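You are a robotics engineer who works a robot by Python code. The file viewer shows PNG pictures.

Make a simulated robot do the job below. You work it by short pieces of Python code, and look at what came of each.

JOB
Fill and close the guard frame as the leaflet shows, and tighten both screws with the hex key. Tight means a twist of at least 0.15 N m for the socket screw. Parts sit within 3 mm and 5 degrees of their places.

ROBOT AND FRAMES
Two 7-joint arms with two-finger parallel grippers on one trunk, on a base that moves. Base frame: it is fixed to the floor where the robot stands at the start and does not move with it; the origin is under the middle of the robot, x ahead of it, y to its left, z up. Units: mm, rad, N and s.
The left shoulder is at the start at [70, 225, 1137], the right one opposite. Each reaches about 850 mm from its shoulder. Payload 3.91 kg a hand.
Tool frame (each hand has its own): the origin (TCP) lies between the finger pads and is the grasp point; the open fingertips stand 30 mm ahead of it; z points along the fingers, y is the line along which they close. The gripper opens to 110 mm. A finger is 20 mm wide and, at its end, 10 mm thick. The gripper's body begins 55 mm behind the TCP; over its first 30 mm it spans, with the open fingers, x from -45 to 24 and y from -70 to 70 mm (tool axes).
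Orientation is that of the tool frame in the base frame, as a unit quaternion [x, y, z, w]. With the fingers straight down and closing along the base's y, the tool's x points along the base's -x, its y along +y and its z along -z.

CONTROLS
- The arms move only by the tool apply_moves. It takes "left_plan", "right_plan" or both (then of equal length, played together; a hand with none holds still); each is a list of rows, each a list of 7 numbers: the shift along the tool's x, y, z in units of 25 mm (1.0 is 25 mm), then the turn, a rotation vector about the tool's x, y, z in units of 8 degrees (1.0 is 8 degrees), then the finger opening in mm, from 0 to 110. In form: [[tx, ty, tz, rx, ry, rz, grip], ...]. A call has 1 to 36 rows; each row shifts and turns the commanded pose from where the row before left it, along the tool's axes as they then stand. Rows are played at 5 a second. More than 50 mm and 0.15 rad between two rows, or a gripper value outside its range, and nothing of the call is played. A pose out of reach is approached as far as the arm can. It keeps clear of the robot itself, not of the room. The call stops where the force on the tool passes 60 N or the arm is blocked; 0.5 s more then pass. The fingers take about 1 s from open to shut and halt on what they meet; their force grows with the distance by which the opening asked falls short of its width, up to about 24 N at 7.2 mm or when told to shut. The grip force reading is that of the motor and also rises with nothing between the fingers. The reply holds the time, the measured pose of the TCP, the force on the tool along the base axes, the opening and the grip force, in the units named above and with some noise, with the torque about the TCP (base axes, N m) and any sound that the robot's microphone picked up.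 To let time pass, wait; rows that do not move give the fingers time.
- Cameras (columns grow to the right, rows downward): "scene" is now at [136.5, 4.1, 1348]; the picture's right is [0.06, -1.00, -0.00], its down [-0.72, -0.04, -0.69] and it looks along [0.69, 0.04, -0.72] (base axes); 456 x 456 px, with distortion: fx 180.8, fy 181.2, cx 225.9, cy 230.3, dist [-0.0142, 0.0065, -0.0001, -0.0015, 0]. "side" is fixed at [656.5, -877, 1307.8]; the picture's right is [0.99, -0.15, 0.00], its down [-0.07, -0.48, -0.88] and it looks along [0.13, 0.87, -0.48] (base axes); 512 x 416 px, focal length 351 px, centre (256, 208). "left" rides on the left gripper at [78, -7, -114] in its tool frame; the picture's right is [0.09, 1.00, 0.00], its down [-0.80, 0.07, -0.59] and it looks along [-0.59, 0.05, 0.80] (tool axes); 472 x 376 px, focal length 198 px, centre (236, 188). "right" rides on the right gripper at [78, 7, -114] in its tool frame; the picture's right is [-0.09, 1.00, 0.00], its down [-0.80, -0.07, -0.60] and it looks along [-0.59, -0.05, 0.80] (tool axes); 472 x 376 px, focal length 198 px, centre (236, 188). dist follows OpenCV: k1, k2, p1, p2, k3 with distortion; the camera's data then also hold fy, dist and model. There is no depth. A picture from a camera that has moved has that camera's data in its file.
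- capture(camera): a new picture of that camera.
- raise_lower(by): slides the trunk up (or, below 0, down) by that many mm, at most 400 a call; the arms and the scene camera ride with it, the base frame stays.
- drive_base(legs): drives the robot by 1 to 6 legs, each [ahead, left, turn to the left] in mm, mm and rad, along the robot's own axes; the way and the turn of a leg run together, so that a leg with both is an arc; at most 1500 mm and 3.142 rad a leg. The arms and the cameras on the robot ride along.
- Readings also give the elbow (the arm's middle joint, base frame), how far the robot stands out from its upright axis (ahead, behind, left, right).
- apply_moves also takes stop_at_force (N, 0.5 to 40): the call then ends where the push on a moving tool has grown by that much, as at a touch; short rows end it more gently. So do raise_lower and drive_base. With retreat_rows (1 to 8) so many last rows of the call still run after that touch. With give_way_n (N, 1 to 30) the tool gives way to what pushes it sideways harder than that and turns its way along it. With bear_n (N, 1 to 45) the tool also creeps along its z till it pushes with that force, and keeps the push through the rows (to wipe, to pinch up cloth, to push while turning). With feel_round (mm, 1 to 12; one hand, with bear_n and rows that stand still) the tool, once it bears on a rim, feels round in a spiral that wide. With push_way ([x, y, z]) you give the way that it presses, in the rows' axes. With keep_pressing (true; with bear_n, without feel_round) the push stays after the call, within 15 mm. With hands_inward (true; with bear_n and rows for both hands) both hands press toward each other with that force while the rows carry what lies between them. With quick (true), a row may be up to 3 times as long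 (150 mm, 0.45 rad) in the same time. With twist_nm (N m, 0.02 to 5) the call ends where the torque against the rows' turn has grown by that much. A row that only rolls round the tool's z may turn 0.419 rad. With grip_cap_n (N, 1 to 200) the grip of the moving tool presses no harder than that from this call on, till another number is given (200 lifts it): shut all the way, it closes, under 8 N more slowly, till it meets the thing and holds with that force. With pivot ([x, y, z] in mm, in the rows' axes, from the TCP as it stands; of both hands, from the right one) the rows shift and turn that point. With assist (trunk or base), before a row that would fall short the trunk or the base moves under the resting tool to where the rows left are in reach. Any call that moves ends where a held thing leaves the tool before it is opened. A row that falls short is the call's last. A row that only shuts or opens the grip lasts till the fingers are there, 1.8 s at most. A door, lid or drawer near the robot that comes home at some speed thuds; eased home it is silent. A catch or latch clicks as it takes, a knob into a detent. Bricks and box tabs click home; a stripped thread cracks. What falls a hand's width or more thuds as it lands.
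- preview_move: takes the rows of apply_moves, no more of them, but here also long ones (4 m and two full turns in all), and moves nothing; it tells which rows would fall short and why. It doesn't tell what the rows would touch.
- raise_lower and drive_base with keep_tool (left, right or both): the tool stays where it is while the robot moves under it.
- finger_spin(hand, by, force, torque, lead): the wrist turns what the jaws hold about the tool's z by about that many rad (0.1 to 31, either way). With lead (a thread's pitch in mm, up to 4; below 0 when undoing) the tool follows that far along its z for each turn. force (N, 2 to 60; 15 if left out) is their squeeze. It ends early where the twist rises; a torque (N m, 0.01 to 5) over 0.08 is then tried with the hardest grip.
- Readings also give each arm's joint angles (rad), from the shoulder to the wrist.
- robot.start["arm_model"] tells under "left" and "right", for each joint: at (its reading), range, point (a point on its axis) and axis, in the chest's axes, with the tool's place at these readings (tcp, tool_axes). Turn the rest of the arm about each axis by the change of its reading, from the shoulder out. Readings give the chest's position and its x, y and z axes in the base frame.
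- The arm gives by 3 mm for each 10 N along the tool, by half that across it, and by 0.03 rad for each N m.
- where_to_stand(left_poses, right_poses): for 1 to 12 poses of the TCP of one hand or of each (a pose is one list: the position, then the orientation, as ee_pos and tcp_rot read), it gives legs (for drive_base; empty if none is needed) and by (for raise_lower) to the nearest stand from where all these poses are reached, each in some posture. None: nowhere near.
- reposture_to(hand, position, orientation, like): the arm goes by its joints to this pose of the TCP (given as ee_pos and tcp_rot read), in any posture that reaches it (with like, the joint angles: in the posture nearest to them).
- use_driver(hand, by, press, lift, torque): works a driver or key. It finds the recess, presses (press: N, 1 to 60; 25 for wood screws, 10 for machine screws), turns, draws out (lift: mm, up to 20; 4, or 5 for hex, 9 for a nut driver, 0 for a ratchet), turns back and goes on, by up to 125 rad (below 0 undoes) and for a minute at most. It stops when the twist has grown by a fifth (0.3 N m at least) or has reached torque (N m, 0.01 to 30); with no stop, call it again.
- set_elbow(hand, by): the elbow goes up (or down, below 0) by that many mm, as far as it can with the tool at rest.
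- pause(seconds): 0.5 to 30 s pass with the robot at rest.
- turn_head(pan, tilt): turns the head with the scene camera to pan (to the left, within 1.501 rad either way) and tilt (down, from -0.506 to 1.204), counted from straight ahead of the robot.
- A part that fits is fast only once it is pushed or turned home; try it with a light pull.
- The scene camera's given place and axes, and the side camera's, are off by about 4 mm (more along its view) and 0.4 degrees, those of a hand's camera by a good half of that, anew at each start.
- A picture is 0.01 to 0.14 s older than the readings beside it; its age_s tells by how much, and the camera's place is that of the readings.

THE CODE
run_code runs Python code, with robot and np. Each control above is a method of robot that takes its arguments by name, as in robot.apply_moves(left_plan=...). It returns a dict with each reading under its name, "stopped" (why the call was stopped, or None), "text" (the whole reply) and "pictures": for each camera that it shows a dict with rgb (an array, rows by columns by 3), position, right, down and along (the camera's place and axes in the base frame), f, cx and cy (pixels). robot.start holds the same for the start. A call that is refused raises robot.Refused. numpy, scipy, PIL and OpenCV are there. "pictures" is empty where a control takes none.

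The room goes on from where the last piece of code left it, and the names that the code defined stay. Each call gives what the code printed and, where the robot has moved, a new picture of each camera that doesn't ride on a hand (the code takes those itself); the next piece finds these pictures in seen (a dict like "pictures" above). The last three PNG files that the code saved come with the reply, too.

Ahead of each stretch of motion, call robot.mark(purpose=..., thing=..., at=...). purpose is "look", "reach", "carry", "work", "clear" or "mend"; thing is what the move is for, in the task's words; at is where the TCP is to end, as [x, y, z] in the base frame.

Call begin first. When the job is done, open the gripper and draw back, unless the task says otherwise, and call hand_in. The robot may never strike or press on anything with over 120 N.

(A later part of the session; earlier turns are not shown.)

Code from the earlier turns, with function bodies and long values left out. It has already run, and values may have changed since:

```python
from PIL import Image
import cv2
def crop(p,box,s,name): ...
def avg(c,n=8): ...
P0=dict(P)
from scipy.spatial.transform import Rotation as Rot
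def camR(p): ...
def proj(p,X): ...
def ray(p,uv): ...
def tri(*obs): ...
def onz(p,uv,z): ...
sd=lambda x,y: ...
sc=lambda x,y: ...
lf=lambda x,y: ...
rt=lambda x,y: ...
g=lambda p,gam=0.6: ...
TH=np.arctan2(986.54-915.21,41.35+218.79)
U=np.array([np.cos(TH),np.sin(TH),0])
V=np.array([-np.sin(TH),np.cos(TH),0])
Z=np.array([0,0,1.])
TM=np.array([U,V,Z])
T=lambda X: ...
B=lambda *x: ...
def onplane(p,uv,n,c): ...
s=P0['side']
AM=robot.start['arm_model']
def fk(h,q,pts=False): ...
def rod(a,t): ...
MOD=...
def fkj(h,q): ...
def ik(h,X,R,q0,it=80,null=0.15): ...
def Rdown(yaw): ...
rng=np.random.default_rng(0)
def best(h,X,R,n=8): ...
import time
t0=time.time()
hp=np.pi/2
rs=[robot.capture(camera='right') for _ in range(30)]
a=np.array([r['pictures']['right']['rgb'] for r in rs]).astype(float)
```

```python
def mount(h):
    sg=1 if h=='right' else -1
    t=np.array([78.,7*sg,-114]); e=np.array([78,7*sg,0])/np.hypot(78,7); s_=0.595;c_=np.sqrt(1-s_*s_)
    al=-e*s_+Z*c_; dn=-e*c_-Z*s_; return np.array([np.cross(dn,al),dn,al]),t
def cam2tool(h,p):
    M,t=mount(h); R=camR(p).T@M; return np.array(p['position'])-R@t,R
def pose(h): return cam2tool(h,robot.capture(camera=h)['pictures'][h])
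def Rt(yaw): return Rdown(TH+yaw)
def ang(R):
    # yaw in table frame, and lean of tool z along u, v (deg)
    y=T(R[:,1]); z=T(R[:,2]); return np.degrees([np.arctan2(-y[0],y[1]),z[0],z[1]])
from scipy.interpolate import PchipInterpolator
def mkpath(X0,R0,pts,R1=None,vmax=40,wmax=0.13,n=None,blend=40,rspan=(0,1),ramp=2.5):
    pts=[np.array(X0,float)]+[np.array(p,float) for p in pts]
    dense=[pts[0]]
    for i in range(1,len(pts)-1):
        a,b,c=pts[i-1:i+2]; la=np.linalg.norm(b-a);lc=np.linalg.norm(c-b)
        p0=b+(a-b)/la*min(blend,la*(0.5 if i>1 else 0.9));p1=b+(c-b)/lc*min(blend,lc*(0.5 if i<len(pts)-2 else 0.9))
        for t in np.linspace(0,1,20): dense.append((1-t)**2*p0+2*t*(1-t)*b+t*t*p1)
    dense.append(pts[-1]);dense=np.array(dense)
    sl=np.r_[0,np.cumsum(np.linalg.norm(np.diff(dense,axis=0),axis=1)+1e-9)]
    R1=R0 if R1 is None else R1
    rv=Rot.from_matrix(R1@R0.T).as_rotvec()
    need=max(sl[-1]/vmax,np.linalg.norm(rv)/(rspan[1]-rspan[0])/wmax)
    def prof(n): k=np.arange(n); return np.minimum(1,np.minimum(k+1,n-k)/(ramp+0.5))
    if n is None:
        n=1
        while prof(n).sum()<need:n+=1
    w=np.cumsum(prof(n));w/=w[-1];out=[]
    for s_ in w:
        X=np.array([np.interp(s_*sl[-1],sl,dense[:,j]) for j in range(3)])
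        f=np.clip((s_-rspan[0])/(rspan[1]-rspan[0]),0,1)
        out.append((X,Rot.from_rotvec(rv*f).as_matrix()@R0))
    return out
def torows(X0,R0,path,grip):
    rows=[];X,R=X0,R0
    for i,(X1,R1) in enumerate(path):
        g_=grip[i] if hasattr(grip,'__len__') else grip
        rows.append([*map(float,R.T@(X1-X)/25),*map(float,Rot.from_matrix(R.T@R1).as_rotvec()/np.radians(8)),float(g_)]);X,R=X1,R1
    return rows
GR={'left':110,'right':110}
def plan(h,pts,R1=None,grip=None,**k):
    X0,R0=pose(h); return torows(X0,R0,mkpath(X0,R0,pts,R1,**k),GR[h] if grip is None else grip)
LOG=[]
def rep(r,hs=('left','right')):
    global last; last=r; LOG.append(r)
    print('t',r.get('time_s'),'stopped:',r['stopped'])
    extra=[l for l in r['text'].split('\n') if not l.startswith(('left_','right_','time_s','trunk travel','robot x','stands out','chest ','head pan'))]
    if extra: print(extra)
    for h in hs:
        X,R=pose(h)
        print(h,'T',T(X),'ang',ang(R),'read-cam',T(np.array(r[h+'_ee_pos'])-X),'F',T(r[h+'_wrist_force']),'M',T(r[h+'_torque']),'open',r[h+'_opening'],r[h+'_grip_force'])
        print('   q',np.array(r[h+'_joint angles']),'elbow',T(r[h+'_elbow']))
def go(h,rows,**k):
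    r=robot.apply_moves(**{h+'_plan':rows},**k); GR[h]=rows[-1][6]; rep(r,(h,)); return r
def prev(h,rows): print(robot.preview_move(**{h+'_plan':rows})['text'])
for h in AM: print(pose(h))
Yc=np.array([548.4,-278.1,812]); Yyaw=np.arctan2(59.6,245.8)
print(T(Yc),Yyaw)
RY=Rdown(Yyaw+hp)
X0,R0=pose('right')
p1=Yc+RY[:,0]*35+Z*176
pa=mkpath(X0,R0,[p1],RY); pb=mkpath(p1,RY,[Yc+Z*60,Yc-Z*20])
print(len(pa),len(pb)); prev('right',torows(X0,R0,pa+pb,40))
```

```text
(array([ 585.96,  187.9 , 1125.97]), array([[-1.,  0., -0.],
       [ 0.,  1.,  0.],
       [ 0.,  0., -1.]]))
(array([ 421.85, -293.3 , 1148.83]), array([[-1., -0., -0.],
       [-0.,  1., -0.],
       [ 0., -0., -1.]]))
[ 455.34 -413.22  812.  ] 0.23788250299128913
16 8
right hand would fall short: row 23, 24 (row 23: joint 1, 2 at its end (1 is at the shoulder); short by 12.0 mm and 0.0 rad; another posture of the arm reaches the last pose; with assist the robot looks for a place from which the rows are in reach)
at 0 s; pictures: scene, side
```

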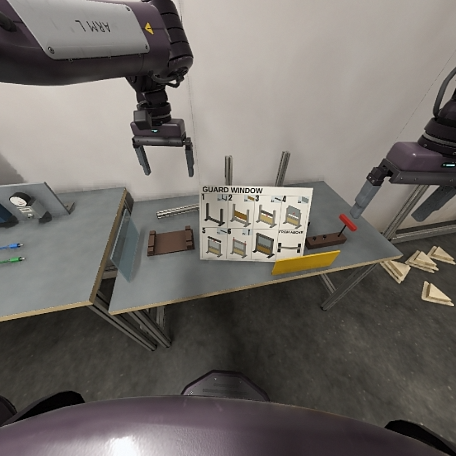

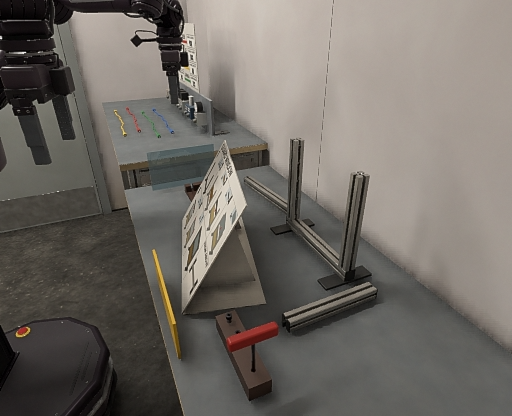

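```python
CH=np.array([5,0,1135.7])
for r in best('right',p1-CH,RY,12): print(r)
print()
for r in best('right',Yc-Z*20-CH,RY,12): print(r)
qg=ik('right',p1-CH,RY,[1.9,0.3,-2.0,1.4,-1.2,0.4,1.2])[0]
q0=np.array(robot.start['right_joint angles'])
for t in np.linspace(0,1,9):
    x,R,J,ps=fkj('right',q0+(qg-q0)*t); print(x+CH,R[:,2],ps[3]+CH)
print(qg)
```

```text
(array([ 2.24, -0.28,  2.3 ,  1.43,  1.16,  0.71,  1.86]), np.float64(1.6077746776921858e-13), np.float64(0.11713476656782373), array([ 302.04, -154.19,  172.57]))
(array([ 2.24, -0.28,  2.3 ,  1.43,  1.16,  0.71,  1.86]), np.float64(1.8198773652309366e-13), np.float64(0.11713476638979076), array([ 302.04, -154.19,  172.57]))
(array([ 2.19,  0.66, -2.26,  1.35, -1.42,  0.53,  0.32]), np.float64(2.604892696897332e-13), np.float64(0.05063803219664709), array([ 272.14, -396.43,  135.  ]))

(array([ 1.62,  0.72, -1.93,  1.35, -1.26,  0.11,  0.4 ]), np.float64(2.604892696897332e-13), np.float64(0.20768274429266587), array([ 302.82, -408.75,    5.71]))
(array([ 1.62,  0.72, -1.93,  1.35, -1.26,  0.11,  0.4 ]), np.float64(0.0), np.float64(0.2076826021141378), array([ 302.82, -408.75,    5.71]))
(array([ 1.62,  0.72, -1.93,  1.35, -1.26,  0.11,  0.4 ]), np.float64(2.898457019905882e-13), np.float64(0.20768257529364798), array([ 302.82, -408.75,    5.71]))
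(array([ 0.41,  0.02,  0.14,  1.53, -0.1 , -1.94, -1.85]), np.float64(4.1771211433283125e-13), np.float64(0.06213536932044916), array([ 204.08, -233.57, -266.08]))
(array([ 0.41,  0.02,  0.15,  1.53, -0.11, -1.95, -1.85]), np.float64(3.410605131648481e-13), np.float64(0.06204333319502431), array([ 204.14, -233.28, -266.05]))
(array([ 0.41,  0.02,  0.15,  1.53, -0.11, -1.95, -1.85]), np.float64(1.7053025658242404e-13), np.float64(0.06196732579368125), array([ 204.2 , -233.06, -266.04]))
(array([ 0.41,  0.02,  0.15,  1.53, -0.11, -1.95, -1.85]), np.float64(4.98798976161204e-13), np.float64(0.06192704151396189), array([ 204.22, -232.94, -266.03]))
[ 416.91 -290.17 1149.98] [ 0.01  0.   -1.  ] [ 128.81 -382.51 1385.22]
[ 399.61 -401.99 1158.26] [ 0.17  0.17 -0.97] [  62.72 -442.26 1343.24]
[ 382.47 -467.3  1112.47] [ 0.27  0.36 -0.89] [  28.97 -487.84 1274.91]
[ 392.07 -472.57 1040.91] [ 0.3   0.53 -0.79] [  36.34 -515.82 1201.35]
[ 425.67 -426.06  978.08] [ 0.22  0.66 -0.72] [  80.92 -524.61 1145.2 ]
[ 463.91 -355.12  940.9 ] [ 0.08  0.7  -0.71] [ 147.58 -514.57 1123.34]
[ 494.72 -295.62  927.7 ] [-0.05  0.6  -0.8 ] [ 215.2  -487.73 1142.04]
[ 523.24 -277.54  937.69] [-0.09  0.36 -0.93] [ 263.2  -447.18 1195.97]
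[ 556.65 -312.11  988.  ] [ 0.  0. -1.] [ 277.14 -396.43 1270.7 ]
[ 2.19  0.66 -2.26  1.35 -1.42  0.53  0.32]
at 0 s; pictures: none, as the robot has not moved
```

```python
L=lambda x:[float(v) for v in x]
robot.mark(purpose='reach',thing='yellow panel',at=L(Yc-Z*20))
r=robot.reposture_to(hand='right',position=L(p1),orientation=L(Rot.from_matrix(RY).as_quat()),like=L(qg))
rep(r); print(r['text'])
P1={c:avg(c) for c in ['right','left','scene','side']}
crop(P1['right'],(0,0,472,376),2.5,'a.png')
```

```text
t 5.7 stopped: None
left T [ 615.07   25.86 1126.3 ] ang [-15.35  -0.06   0.08] read-cam [ 0.04 -0.1   1.  ] F [ 0.32 -0.71  0.6 ] M [ 0.01  0.02 -0.01] open 109.9 0.1
   q [ 2.4   0.1  -2.53  1.01 -1.48  1.1   2.1 ] elbow [ 338.52  159.46 1344.7 ]
right T [ 455.96 -449.05  988.04] ang [88.49  0.03  0.25] read-cam [-0.86 -0.18 -0.44] F [ 0.04 -0.22 -0.5 ] M [ 0.    0.   -0.02] open 109.7 0.1
   q [ 2.19  0.69 -2.22  1.37 -1.44  0.5   0.32] elbow [ 154.76 -460.41 1267.4 ]
time_s: 5.7
left_ee_pos: [586.4, 187.5, 1127.3]
left_tcp_rot: [0.0, 1.0, 0.001, 0.0]
left_wrist_force: [0.5, -0.6, 0.6]
left_torque: [0.0, 0.02, -0.01]
left_opening: 109.9
left_grip_force: 0.1
left_joint angles: [2.403, 0.099, -2.534, 1.009, -1.478, 1.105, 2.096]
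left_elbow: [284.3, 243.3, 1344.7]
right_ee_pos: [557.7, -312.9, 987.6]
right_tcp_rot: [0.786, -0.618, -0.002, -0.002]
right_wrist_force: [0.1, -0.2, -0.5]
right_torque: [0.0, 0.0, -0.02]
right_opening: 109.7
right_grip_force: 0.1
right_joint angles: [2.192, 0.686, -2.224, 1.37, -1.442, 0.503, 0.323]
right_elbow: [271.0, -403.1, 1267.4]
trunk travel left (down, up): [-632.0, 308.0]
robot x, y, heading: [-1.9, -3.8, 0.002]
stands out: [636.0, 265.0, 318.0, 484.0]
chest position: [5.0, -1.1, 1136.2]
chest axes: [[1.0, 0.0, -0.0048], [0.0, 1.0, 0.0009], [0.0048, -0.0009, 1.0]]
head pan, tilt: [0.061, 0.805]
at 6 s; pictures: scene, side, a.png
```

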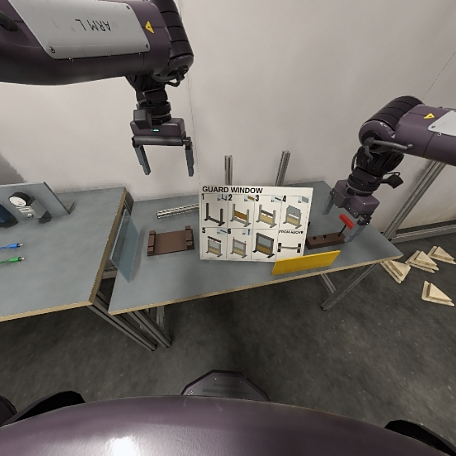

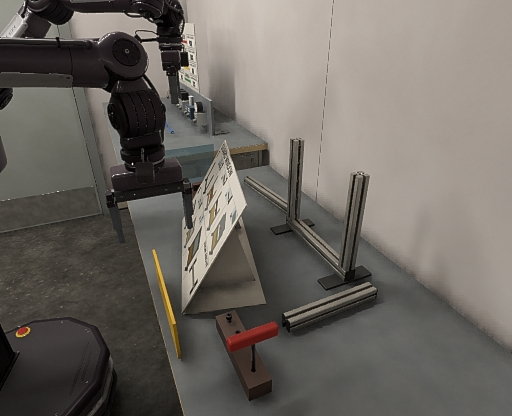

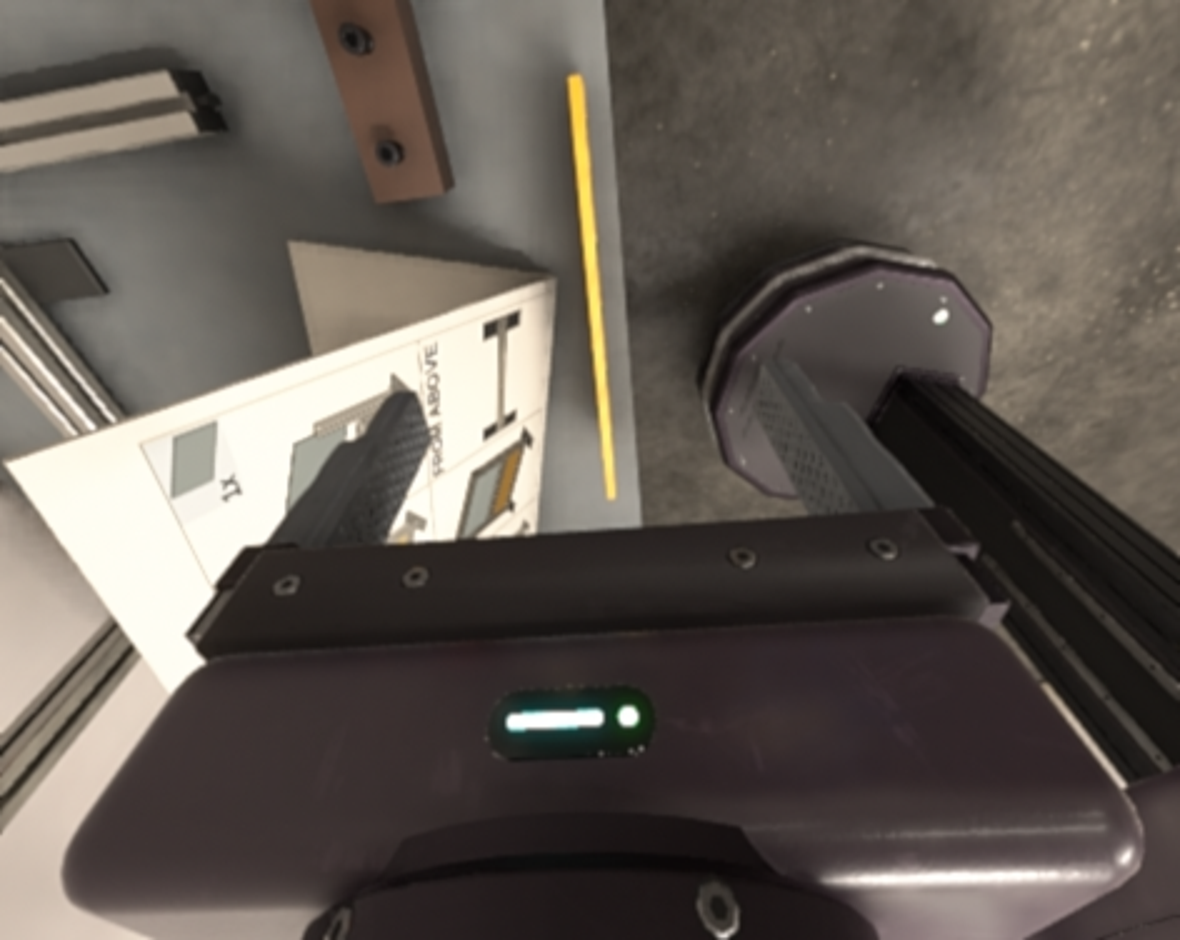

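```python
from PIL import ImageDraw
def zoom(p,box,s,name=None,pts=None,segs=None,gam=1,grid=10,gain=1):
    a=np.clip(255*(p['rgb']*gain/255.)**gam,0,255).astype(np.uint8)
    im=Image.fromarray(a).crop(box); im=im.resize((int(im.width*s),int(im.height*s)),Image.BICUBIC); d=ImageDraw.Draw(im)
    f=lambda uv:((uv[0]-box[0])*s,(uv[1]-box[1])*s)
    if grid:
        for x in range(-(-box[0]//grid)*grid,box[2],grid): X=(x-box[0])*s; d.line([(X,0),(X,8)],fill=(0,255,255)); d.text((X+2,8),str(x),fill=(0,255,255))
        for y in range(-(-box[1]//grid)*grid,box[3],grid): Y=(y-box[1])*s; d.line([(0,Y),(8,Y)],fill=(0,255,255)); d.text((10,Y-5),str(y),fill=(0,255,255))
    if segs is not None:
        for a_,b_ in segs:
            Xs=np.linspace(a_,b_,12); Xs=Xs[(Xs-p['position'])@np.array(p['along'])>10]
            if len(Xs)>1: d.line([f(q) for q in proj(p,Xs)],fill=(0,255,0))
    if pts is not None:
        for q in proj(p,pts): x,y=f(q); d.ellipse([x-2,y-2,x+2,y+2],fill=(255,0,0))
    if name: im.save(name)
    return im
def tile(ims,name,cols=None):
    cols=cols or len(ims); w=max(i.width for i in ims)+4;h=max(i.height for i in ims)+4
    o=Image.new('RGB',(w*cols,h*(-(-len(ims)//cols))))
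    for k,i in enumerate(ims): o.paste(i,(w*(k%cols),h*(k//cols)))
    o.save(name)
def boxsegs(c,R,size):
    import itertools
    cs=list(itertools.product([-.5,.5],repeat=3)); out=[]
    for i,a in enumerate(cs):
        for b in cs[i+1:]:
            if sum(x!=y for x,y in zip(a,b))==1: out.append((c+R@(np.array(a)*size),c+R@(np.array(b)*size)))
    return out
ims=[]
for h in ['right','left']:
    p=P1[h];X,R=cam2tool(h,p)
    pts=[X+R@np.array([x,sg*y,30]) for x in(-10,10) for y in (55,65) for sg in(1,-1)]
    ims+=[zoom(p,(125,130,195,200),8,pts=pts,gam=.7),zoom(p,(285,130,355,200),8,pts=pts,gam=.7)]
tile(ims,'a.png',2)
p=P1['right']
sg=boxsegs(Yc-Z*50,RY,(253,5,100))
tile([zoom(p,(215,15,250,50),14,segs=sg),zoom(p,(228,180,263,215),14,segs=sg),zoom(p,(55,15,105,65),10,gam=.5),zoom(p,(120,0,180,75),7,gam=.6)],'b.png',2)
```

```text
at 6 s; pictures: a.png, b.png
```

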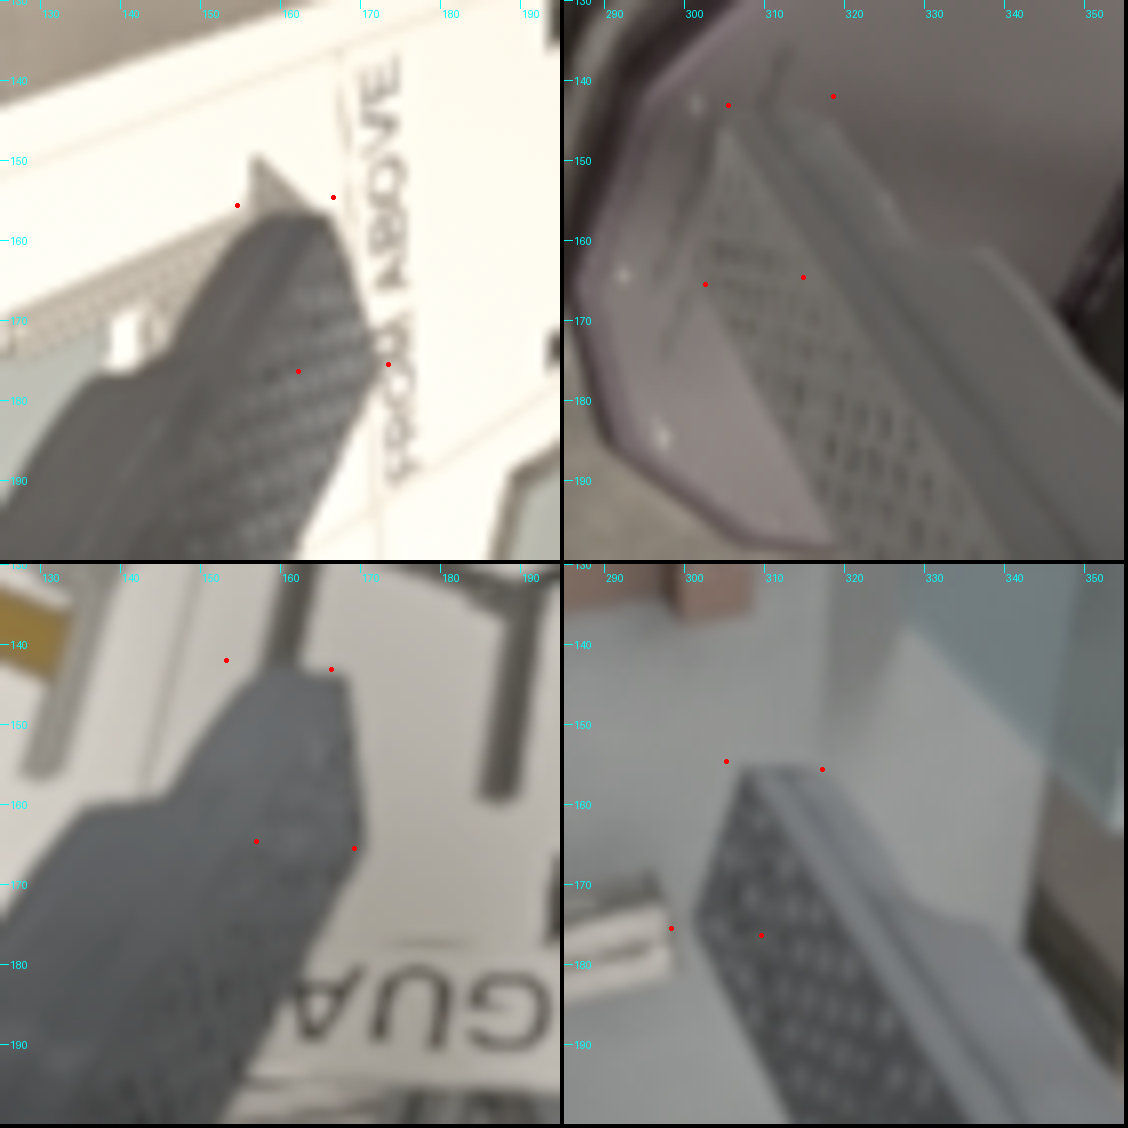

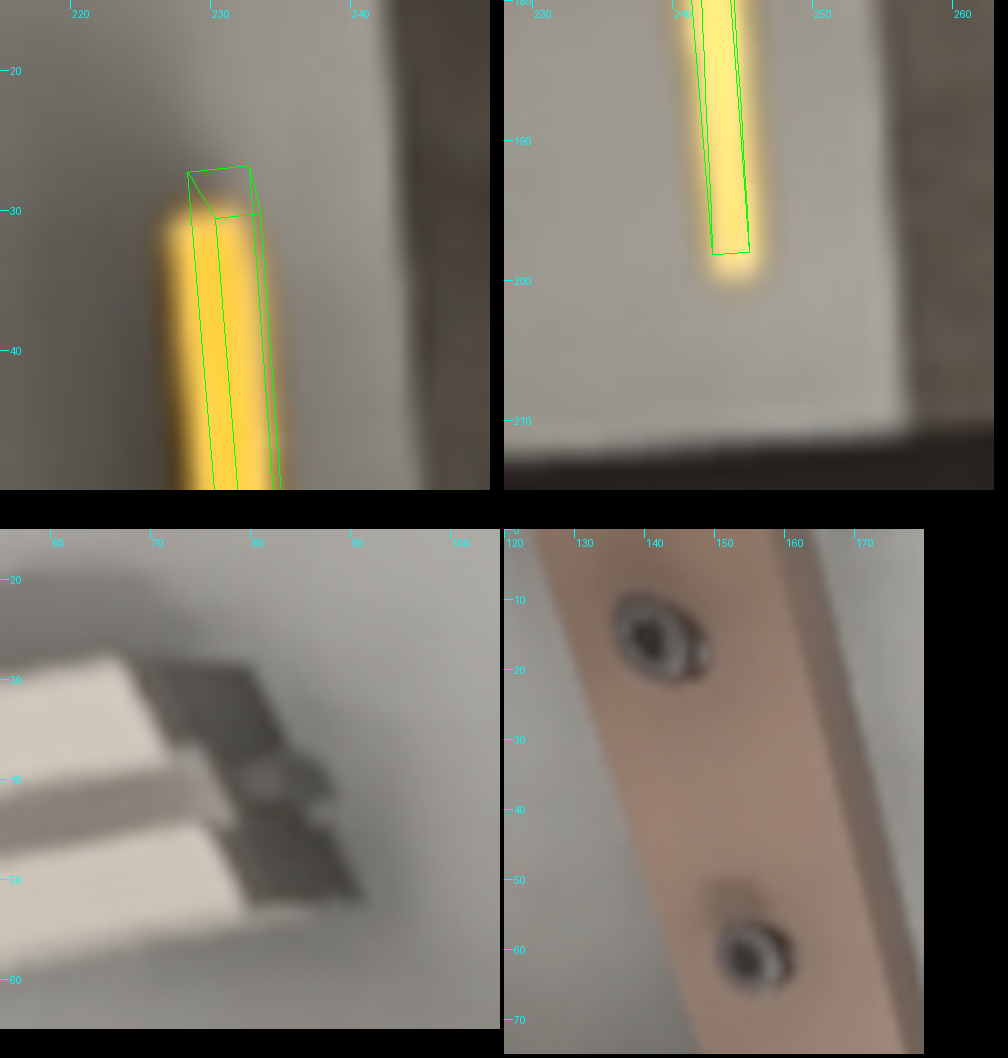

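```python
Yc=Yc-RY[:,0]*2.5+RY[:,1]*0.7
rows=plan('right',[Yc+Z*70,Yc-Z*20],RY,36,vmax=30)
prev('right',rows); print(len(rows))
r=go('right',rows)
P2={c:avg(c) for c in ['right','scene','side']}
sg=boxsegs(Yc-Z*50,RY,(253,6,100))
zoom(P2['right'],(100,0,372,250),4,'a.png',segs=sg,grid=20)
zoom(P2['side'],(110,200,240,370),6,'b.png',segs=sg,grid=20,gam=.7)
```

```text
every row is in reach
9
t 7.9 stopped: None
["right joints allow a turn about the tool's z of: [2.618, -3.665]"]
right T [ 453.79 -409.49  790.87] ang [88.41 -0.2  -0.07] read-cam [ 0.62  1.19 -0.17] F [-0.06 -0.61 -0.6 ] M [-0.02 -0.01  0.01] open 36.0 0.0
   q [ 1.77  0.68 -2.17  1.43 -1.12  0.22  0.51] elbow [ 192.08 -468.37 1174.8 ]
at 8 s; pictures: scene, side, a.png, b.png
```

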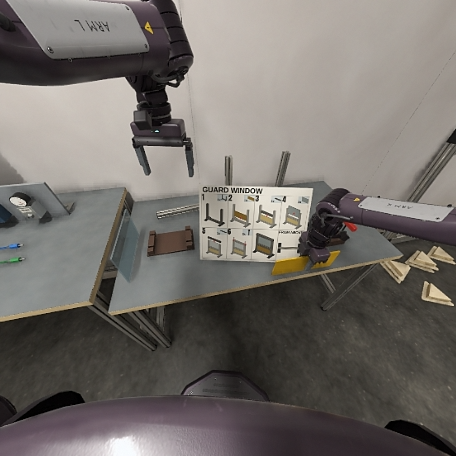

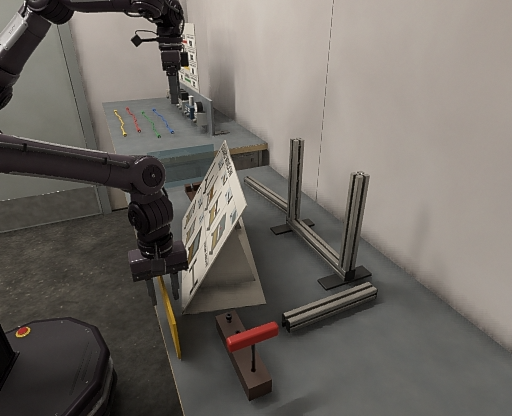

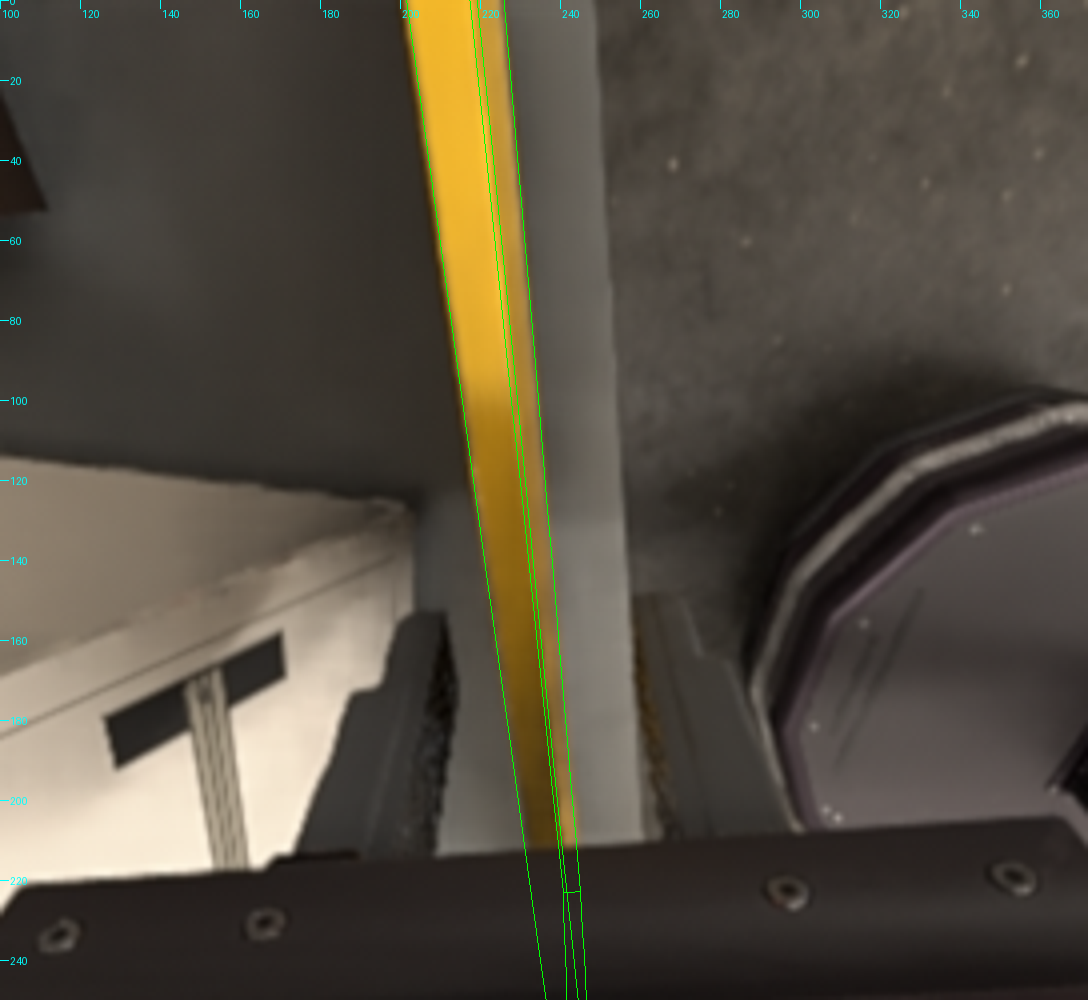

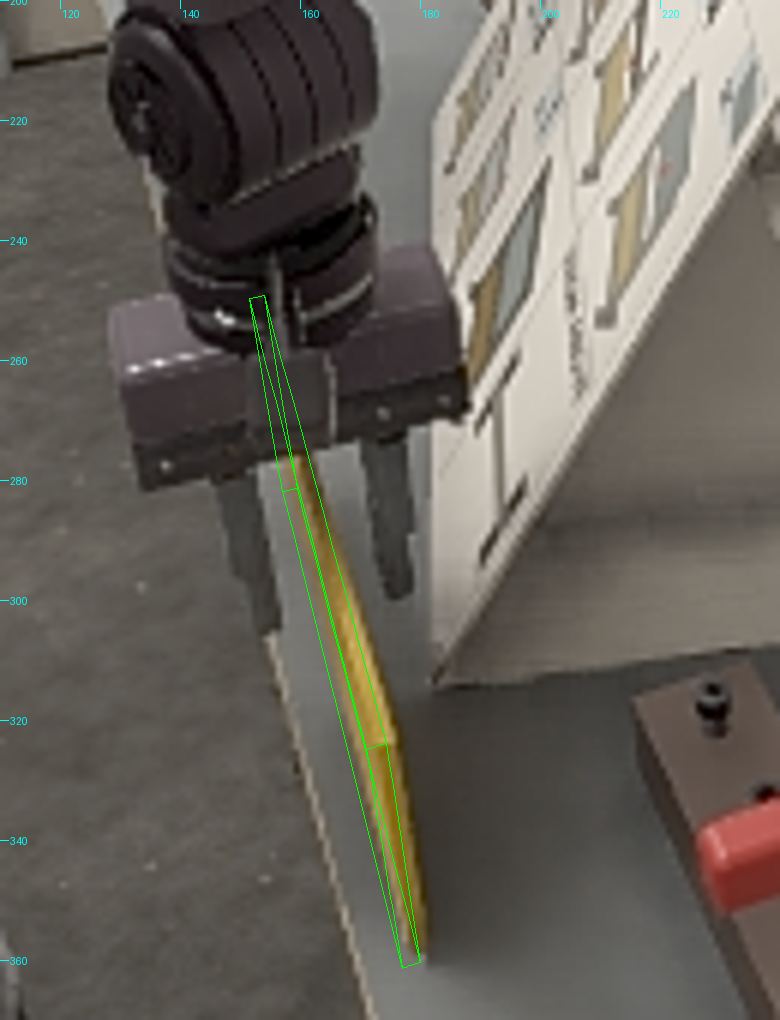

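```python
r=go('right',[[0,0,0,0,0,0,0]])
P3={c:avg(c) for c in ['right','side']}
Xg,Rg=pose('right')
assert 2<r['right_opening']<9
tR=np.array([535,-235,935.]); tL=np.array([470,235,1127.])
robot.mark(purpose='carry',thing='yellow panel',at=L(B(894,-336,821)))
rr=plan('right',[Xg+Z*70,tR],Rdown(hp),0,n=8)
ll=plan('left',[tL],Rdown(-0.3),110,n=8)
print(robot.preview_move(left_plan=ll,right_plan=rr)['text'])
zoom(P3['right'],(100,0,372,250),3,'a.png',segs=sg,grid=20)
```

```text
t 8.8 stopped: None
["right joints allow a turn about the tool's z of: [2.618, -3.665]"]
right T [ 454.58 -408.68  790.82] ang [88.18  0.11  0.07] read-cam [-0.18 -0.03 -0.22] F [-0.54 -0.06 -0.3 ] M [-0.02 -0.06  0.01] open 5.7 23.7
   q [ 1.77  0.69 -2.17  1.43 -1.11  0.21  0.51] elbow [ 191.09 -468.2  1175.6 ]
every row is in reach
at 9 s; pictures: scene, side, a.png
```

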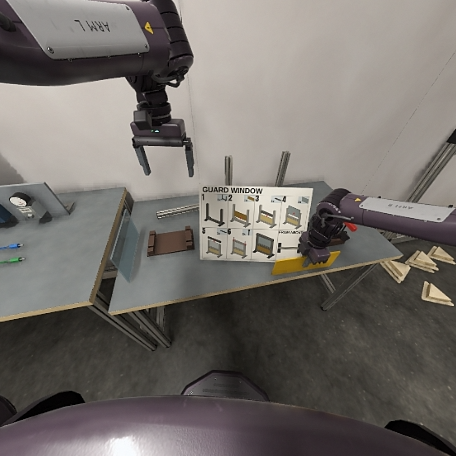

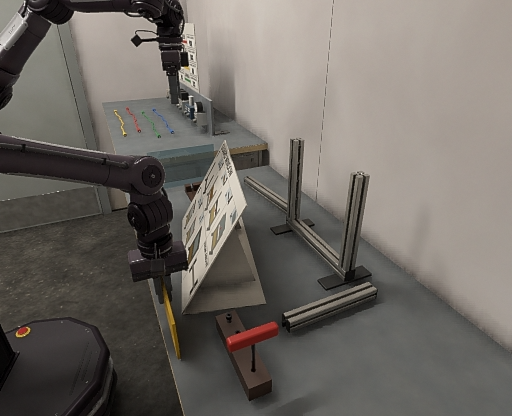

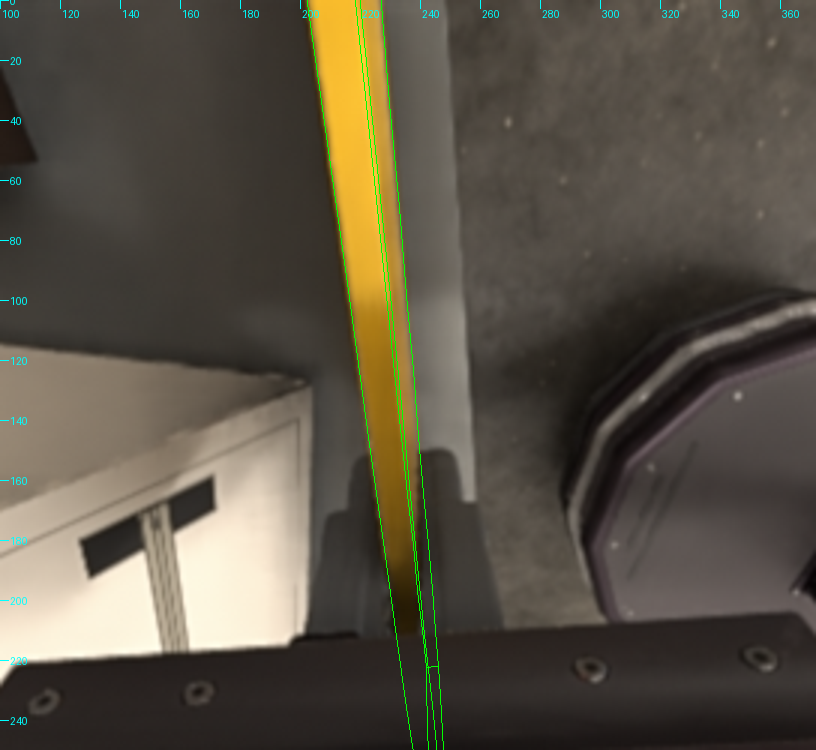

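```python
r=robot.apply_moves(left_plan=ll,right_plan=rr); rep(r)
P4={c:avg(c) for c in ['right','left','scene','side']}
if not r['stopped']:
    r=robot.raise_lower(by=215,keep_tool='left'); rep(r); print(r['chest position'],r['stands out'],r['robot x, y, heading'])
    P5={c:avg(c) for c in ['right','left','scene','side']}
    tile([zoom(P5[c],(0,0,472,240),2.5,grid=50) for c in ['right','left']],'a.png',1)
```

```text
t 11.3 stopped: None
["left joints allow a turn about the tool's z of: [5.061, -0.873]", "right joints allow a turn about the tool's z of: [2.094, -4.014]"]
left T [ 514.15  102.68 1125.98] ang [-32.35   0.14  -0.18] read-cam [-1.68  0.27  2.12] F [-0.73 -0.01  0.  ] M [ 0.03 -0.01  0.01] open 109.9 0.1
   q [ 2.77  0.5  -2.48  1.71 -1.35  0.94  2.1 ] elbow [ 268.48  296.56 1382.6 ]
right T [ 452.51 -368.69  937.38] ang [74.75 -0.04 -0.15] read-cam [-0.05 -0.6  -1.38] F [-1.54 -0.3  -2.6 ] M [0.04 0.01 0.  ] open 5.5 24.2
   q [ 2.1   0.65 -2.16  1.57 -1.32  0.41  0.85] elbow [ 177.47 -453.99 1254.1 ]
t 15.2 stopped: None
left T [ 512.7   104.13 1125.65] ang [-32.29   0.03  -0.03] read-cam [-0.01 -1.87  0.95] F [0.03 0.1  0.2 ] M [-0.04  0.02  0.  ] open 109.9 0.0
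   q [ 2.38  0.66 -2.52  1.94 -0.99  0.43  2.39] elbow [ 345.88  319.82 1516.2 ]
right T [ 453.27 -368.87 1151.66] ang [74.86 -0.09 -0.23] read-cam [-2.37 -0.   -1.36] F [-0.03  0.63 -2.3 ] M [-0.02  0.01  0.02] open 5.5 24.1
   q [ 2.11  0.65 -2.16  1.58 -1.32  0.41  0.85] elbow [ 174.6  -459.53 1468.8 ]
[6.8, 1.3, 1351.1] [591.0, 265.0, 478.0, 475.0] [-1.9, -3.8, 0.002]
at 15 s; pictures: scene, side, a.png
```

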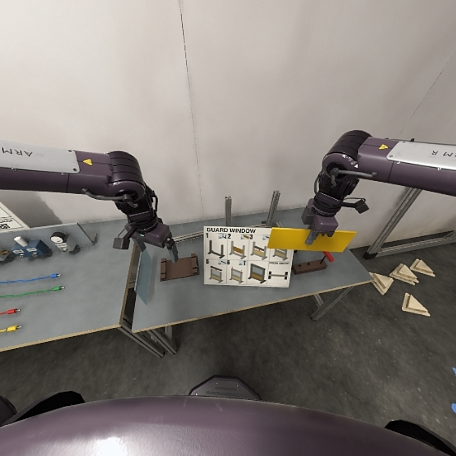

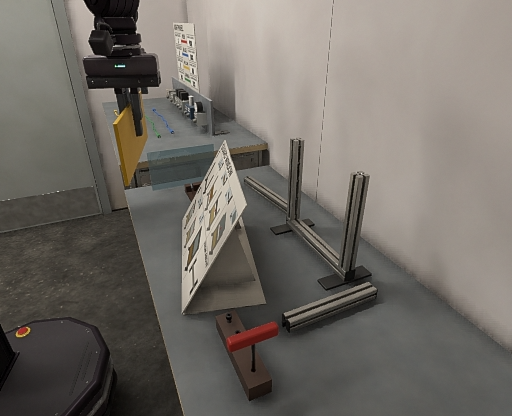

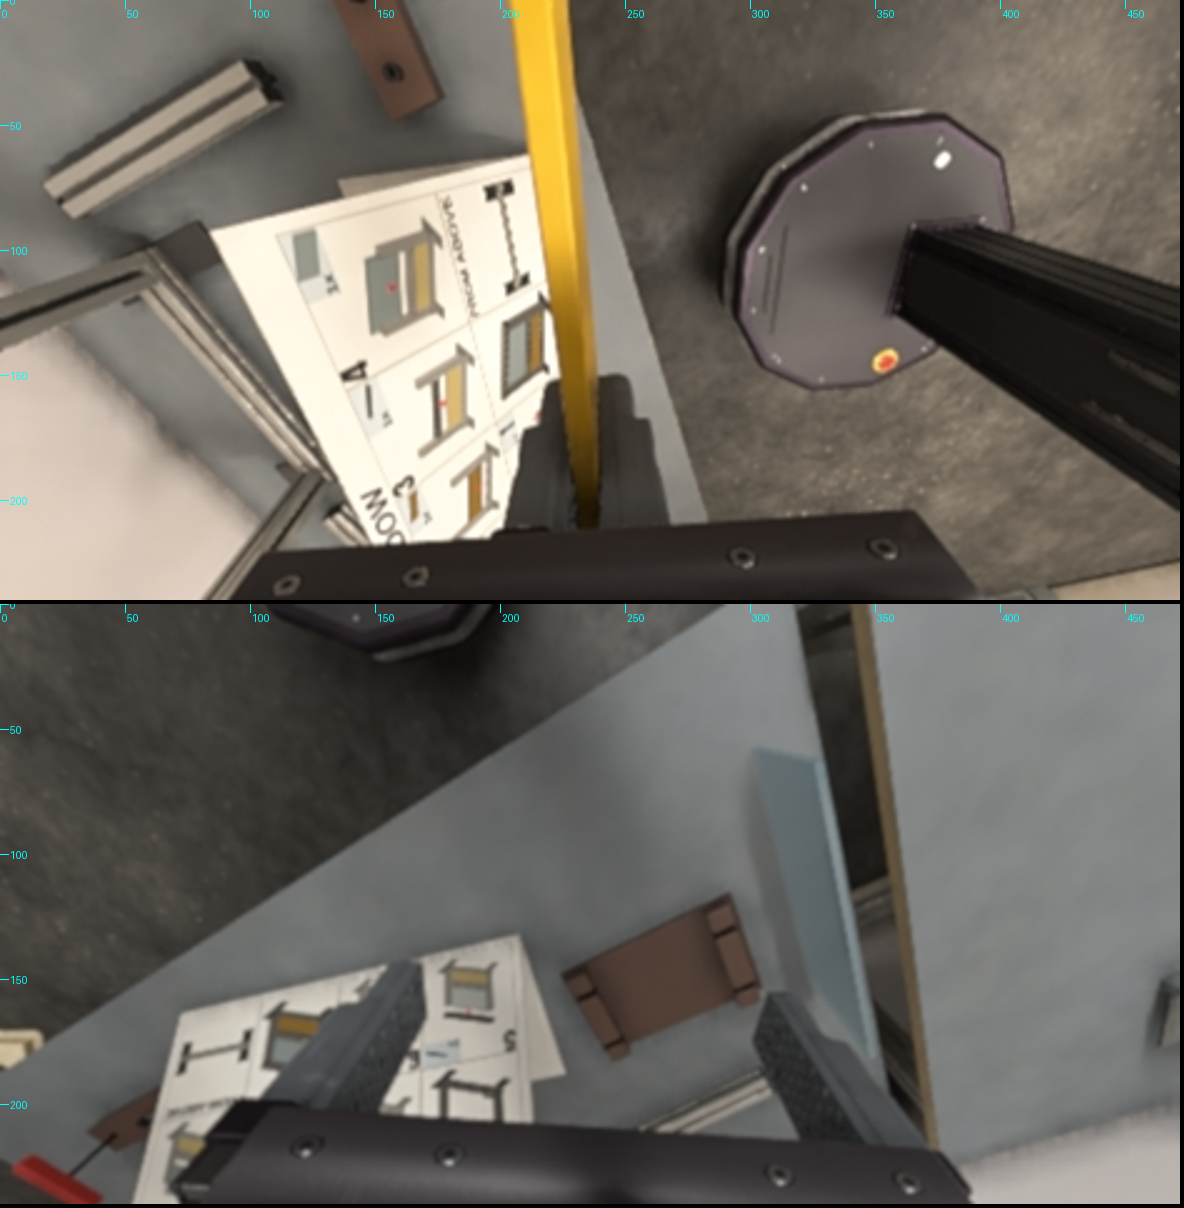

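```python
def leg_to(u,v,head,cur):
    d=(B(u,v,0)[:2]-np.array(cur[:2])); th=head-cur[2]
    c,s_=np.cos(cur[2]+th/2),np.sin(cur[2]+th/2)
    k=1 if abs(th)<1e-6 else (th/2)/np.sin(th/2)
    return [float(k*(c*d[0]+s_*d[1])),float(k*(-s_*d[0]+c*d[1])),float(th)]
leg=leg_to(375,-290,TH,last['robot x, y, heading']); print(leg)
r=robot.drive_base(legs=[leg]); rep(r); print(T(r['chest position']),r['stands out'],r['robot x, y, heading'],r['chest axes'])
P6={c:avg(c) for c in ['right','left','scene','side']}
tile([zoom(P6[c],(0,0,472,240),2.5,grid=50) for c in ['right','left']],'a.png',1)
```

```text
[413.7081500800656, -234.96850555756527, 0.26562091805170995]
t 19.1 stopped: None
left T [ 845.19  -57.41 1126.39] ang [-16.86   0.05  -0.06] read-cam [-1.93  0.49  0.61] F [-0.33  0.3  -0.3 ] M [0.   0.   0.01] open 109.9 0.0
   q [ 2.39  0.65 -2.52  1.94 -0.99  0.44  2.39] elbow [ 622.17  107.09 1518.  ]
right T [ 914.19 -529.77 1149.18] ang [90.33 -0.12 -0.15] read-cam [-0.52  1.66  2.02] F [ 0.11  0.39 -1.4 ] M [ 0.04 -0.02  0.  ] open 5.5 24.1
   q [ 2.11  0.65 -2.16  1.58 -1.32  0.41  0.85] elbow [ 670.1  -686.95 1466.2 ]
[ 384.46 -295.07 1350.8 ] [592.0, 265.0, 478.0, 475.0] [440.4, -184.8, 0.272] [[0.9632, 0.2686, -0.0055], [-0.2686, 0.9632, 0.0003], [0.0054, 0.0012, 1.0]]
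at 19 s; pictures: scene, side, a.png
```

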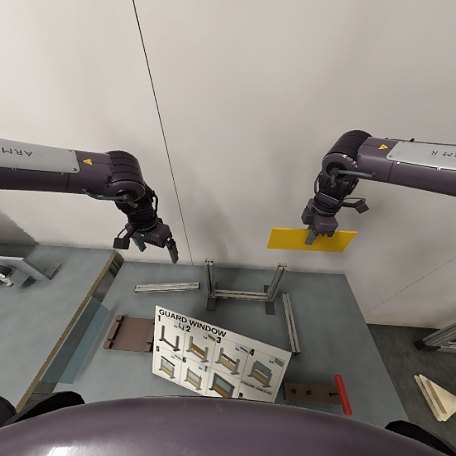

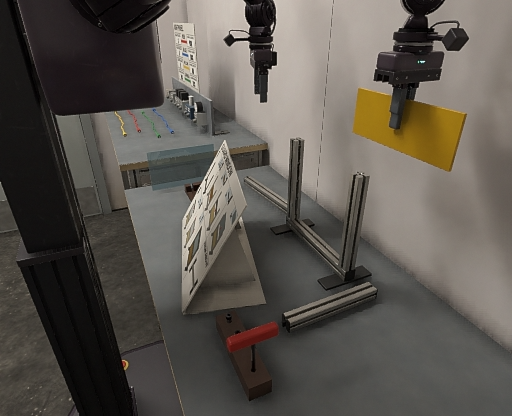

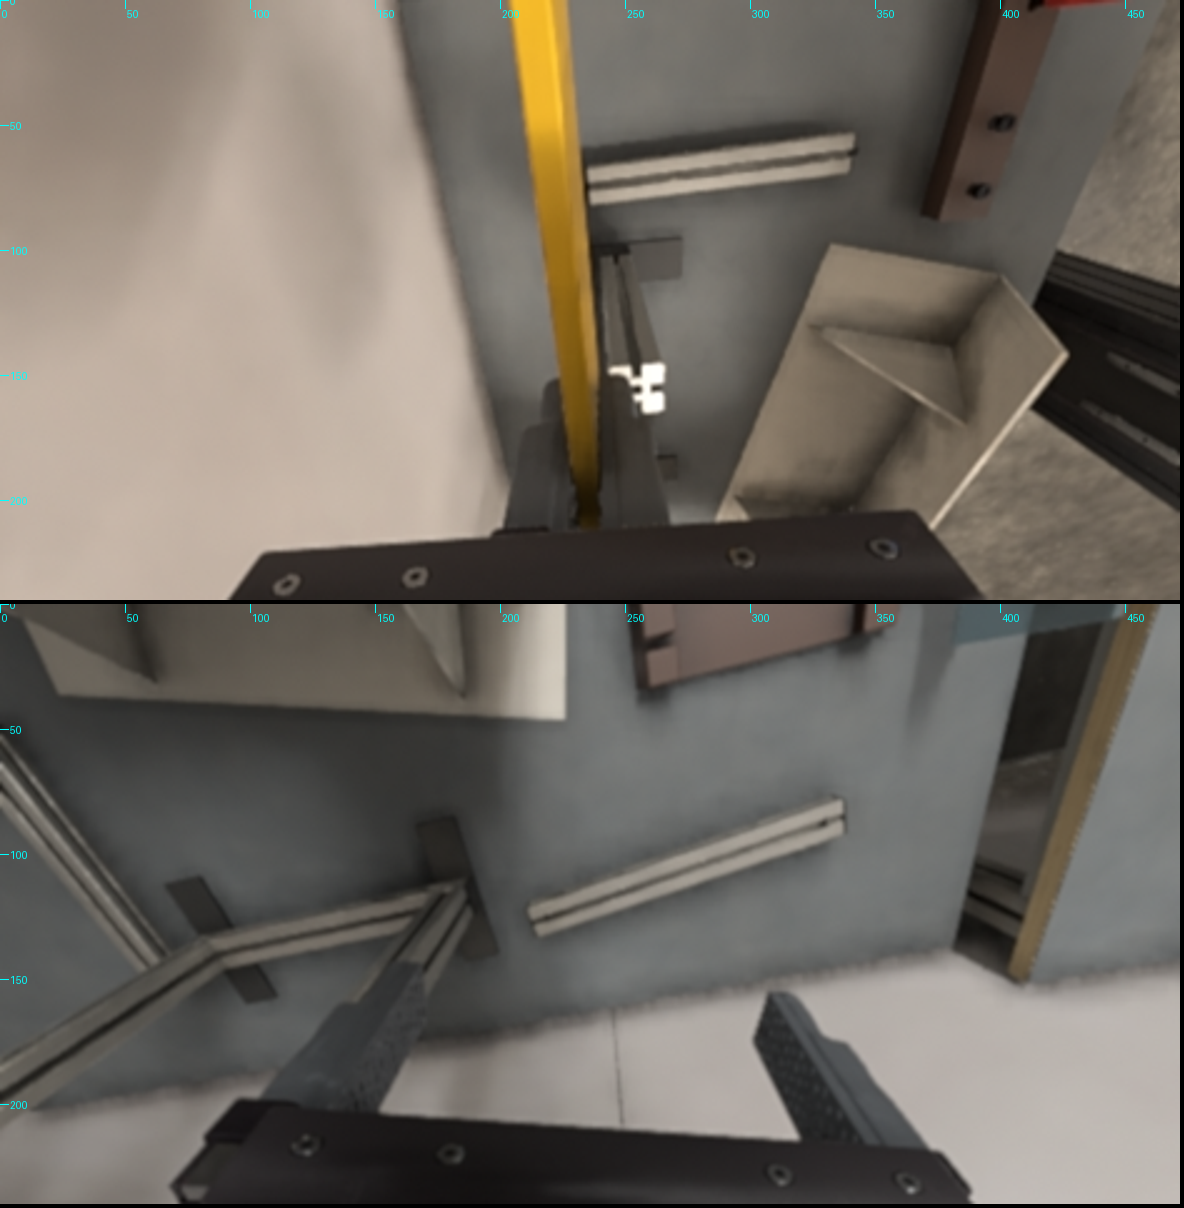

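```python
for k in range(3):
    print(T(pose('right')[0]),T(pose('left')[0])); time.sleep(0.3)
print(robot.preview_move(right_plan=[[0,0,0,0,0,0,0]]))
print(seen['scene']['position'],P6['scene']['position'])
RT=TM.T
def framesegs(pl,pr,zt=1004):
    e=(pl-pr);e/=np.linalg.norm(e);R=np.array([np.cross(e,Z),e,Z]).T
    return boxsegs(pl-Z*128,R,(30,30,256))+boxsegs(pr-Z*128,R,(30,30,256))+boxsegs((pl+pr)/2-Z*271,R,(30,300,30))
PL=np.array([915.21,41.35,1004.4]);PR=np.array([986.54,-218.79,1004.4])
fs=framesegs(PL,PR)
X,R=cam2tool('right',P6['right'])
inh=Rg.T@(Yc-Z*50-Xg);print(inh)
ps=boxsegs(X+R@inh,R,(253,6,100))
tile([zoom(P6['right'],(230,130,280,180),12,gam=1.3),zoom(P6['right'],(230,130,280,180),12,segs=fs)],'a.png')
zoom(P6['side'],(270,40,490,300),4.5,'b.png',segs=fs+ps,grid=20)
zoom(P6['left'],(200,65,350,145),8,'c.png',grid=20)
```

```text
[ 914.19 -529.77 1149.18] [ 845.19  -57.41 1126.39]
[ 914.19 -529.77 1149.18] [ 845.19  -57.41 1126.39]
[ 914.19 -529.77 1149.18] [ 845.19  -57.41 1126.39]
{'stopped': None, 'text': 'every row is in reach', 'every row is in reach': '', 'pictures': {}}
[ 574.6 -141.6 1561.6] [ 574.6 -141.6 1561.6]
[ 2.05 -0.15 28.82]
at 19 s; pictures: scene, side, a.png, b.png, c.png
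```

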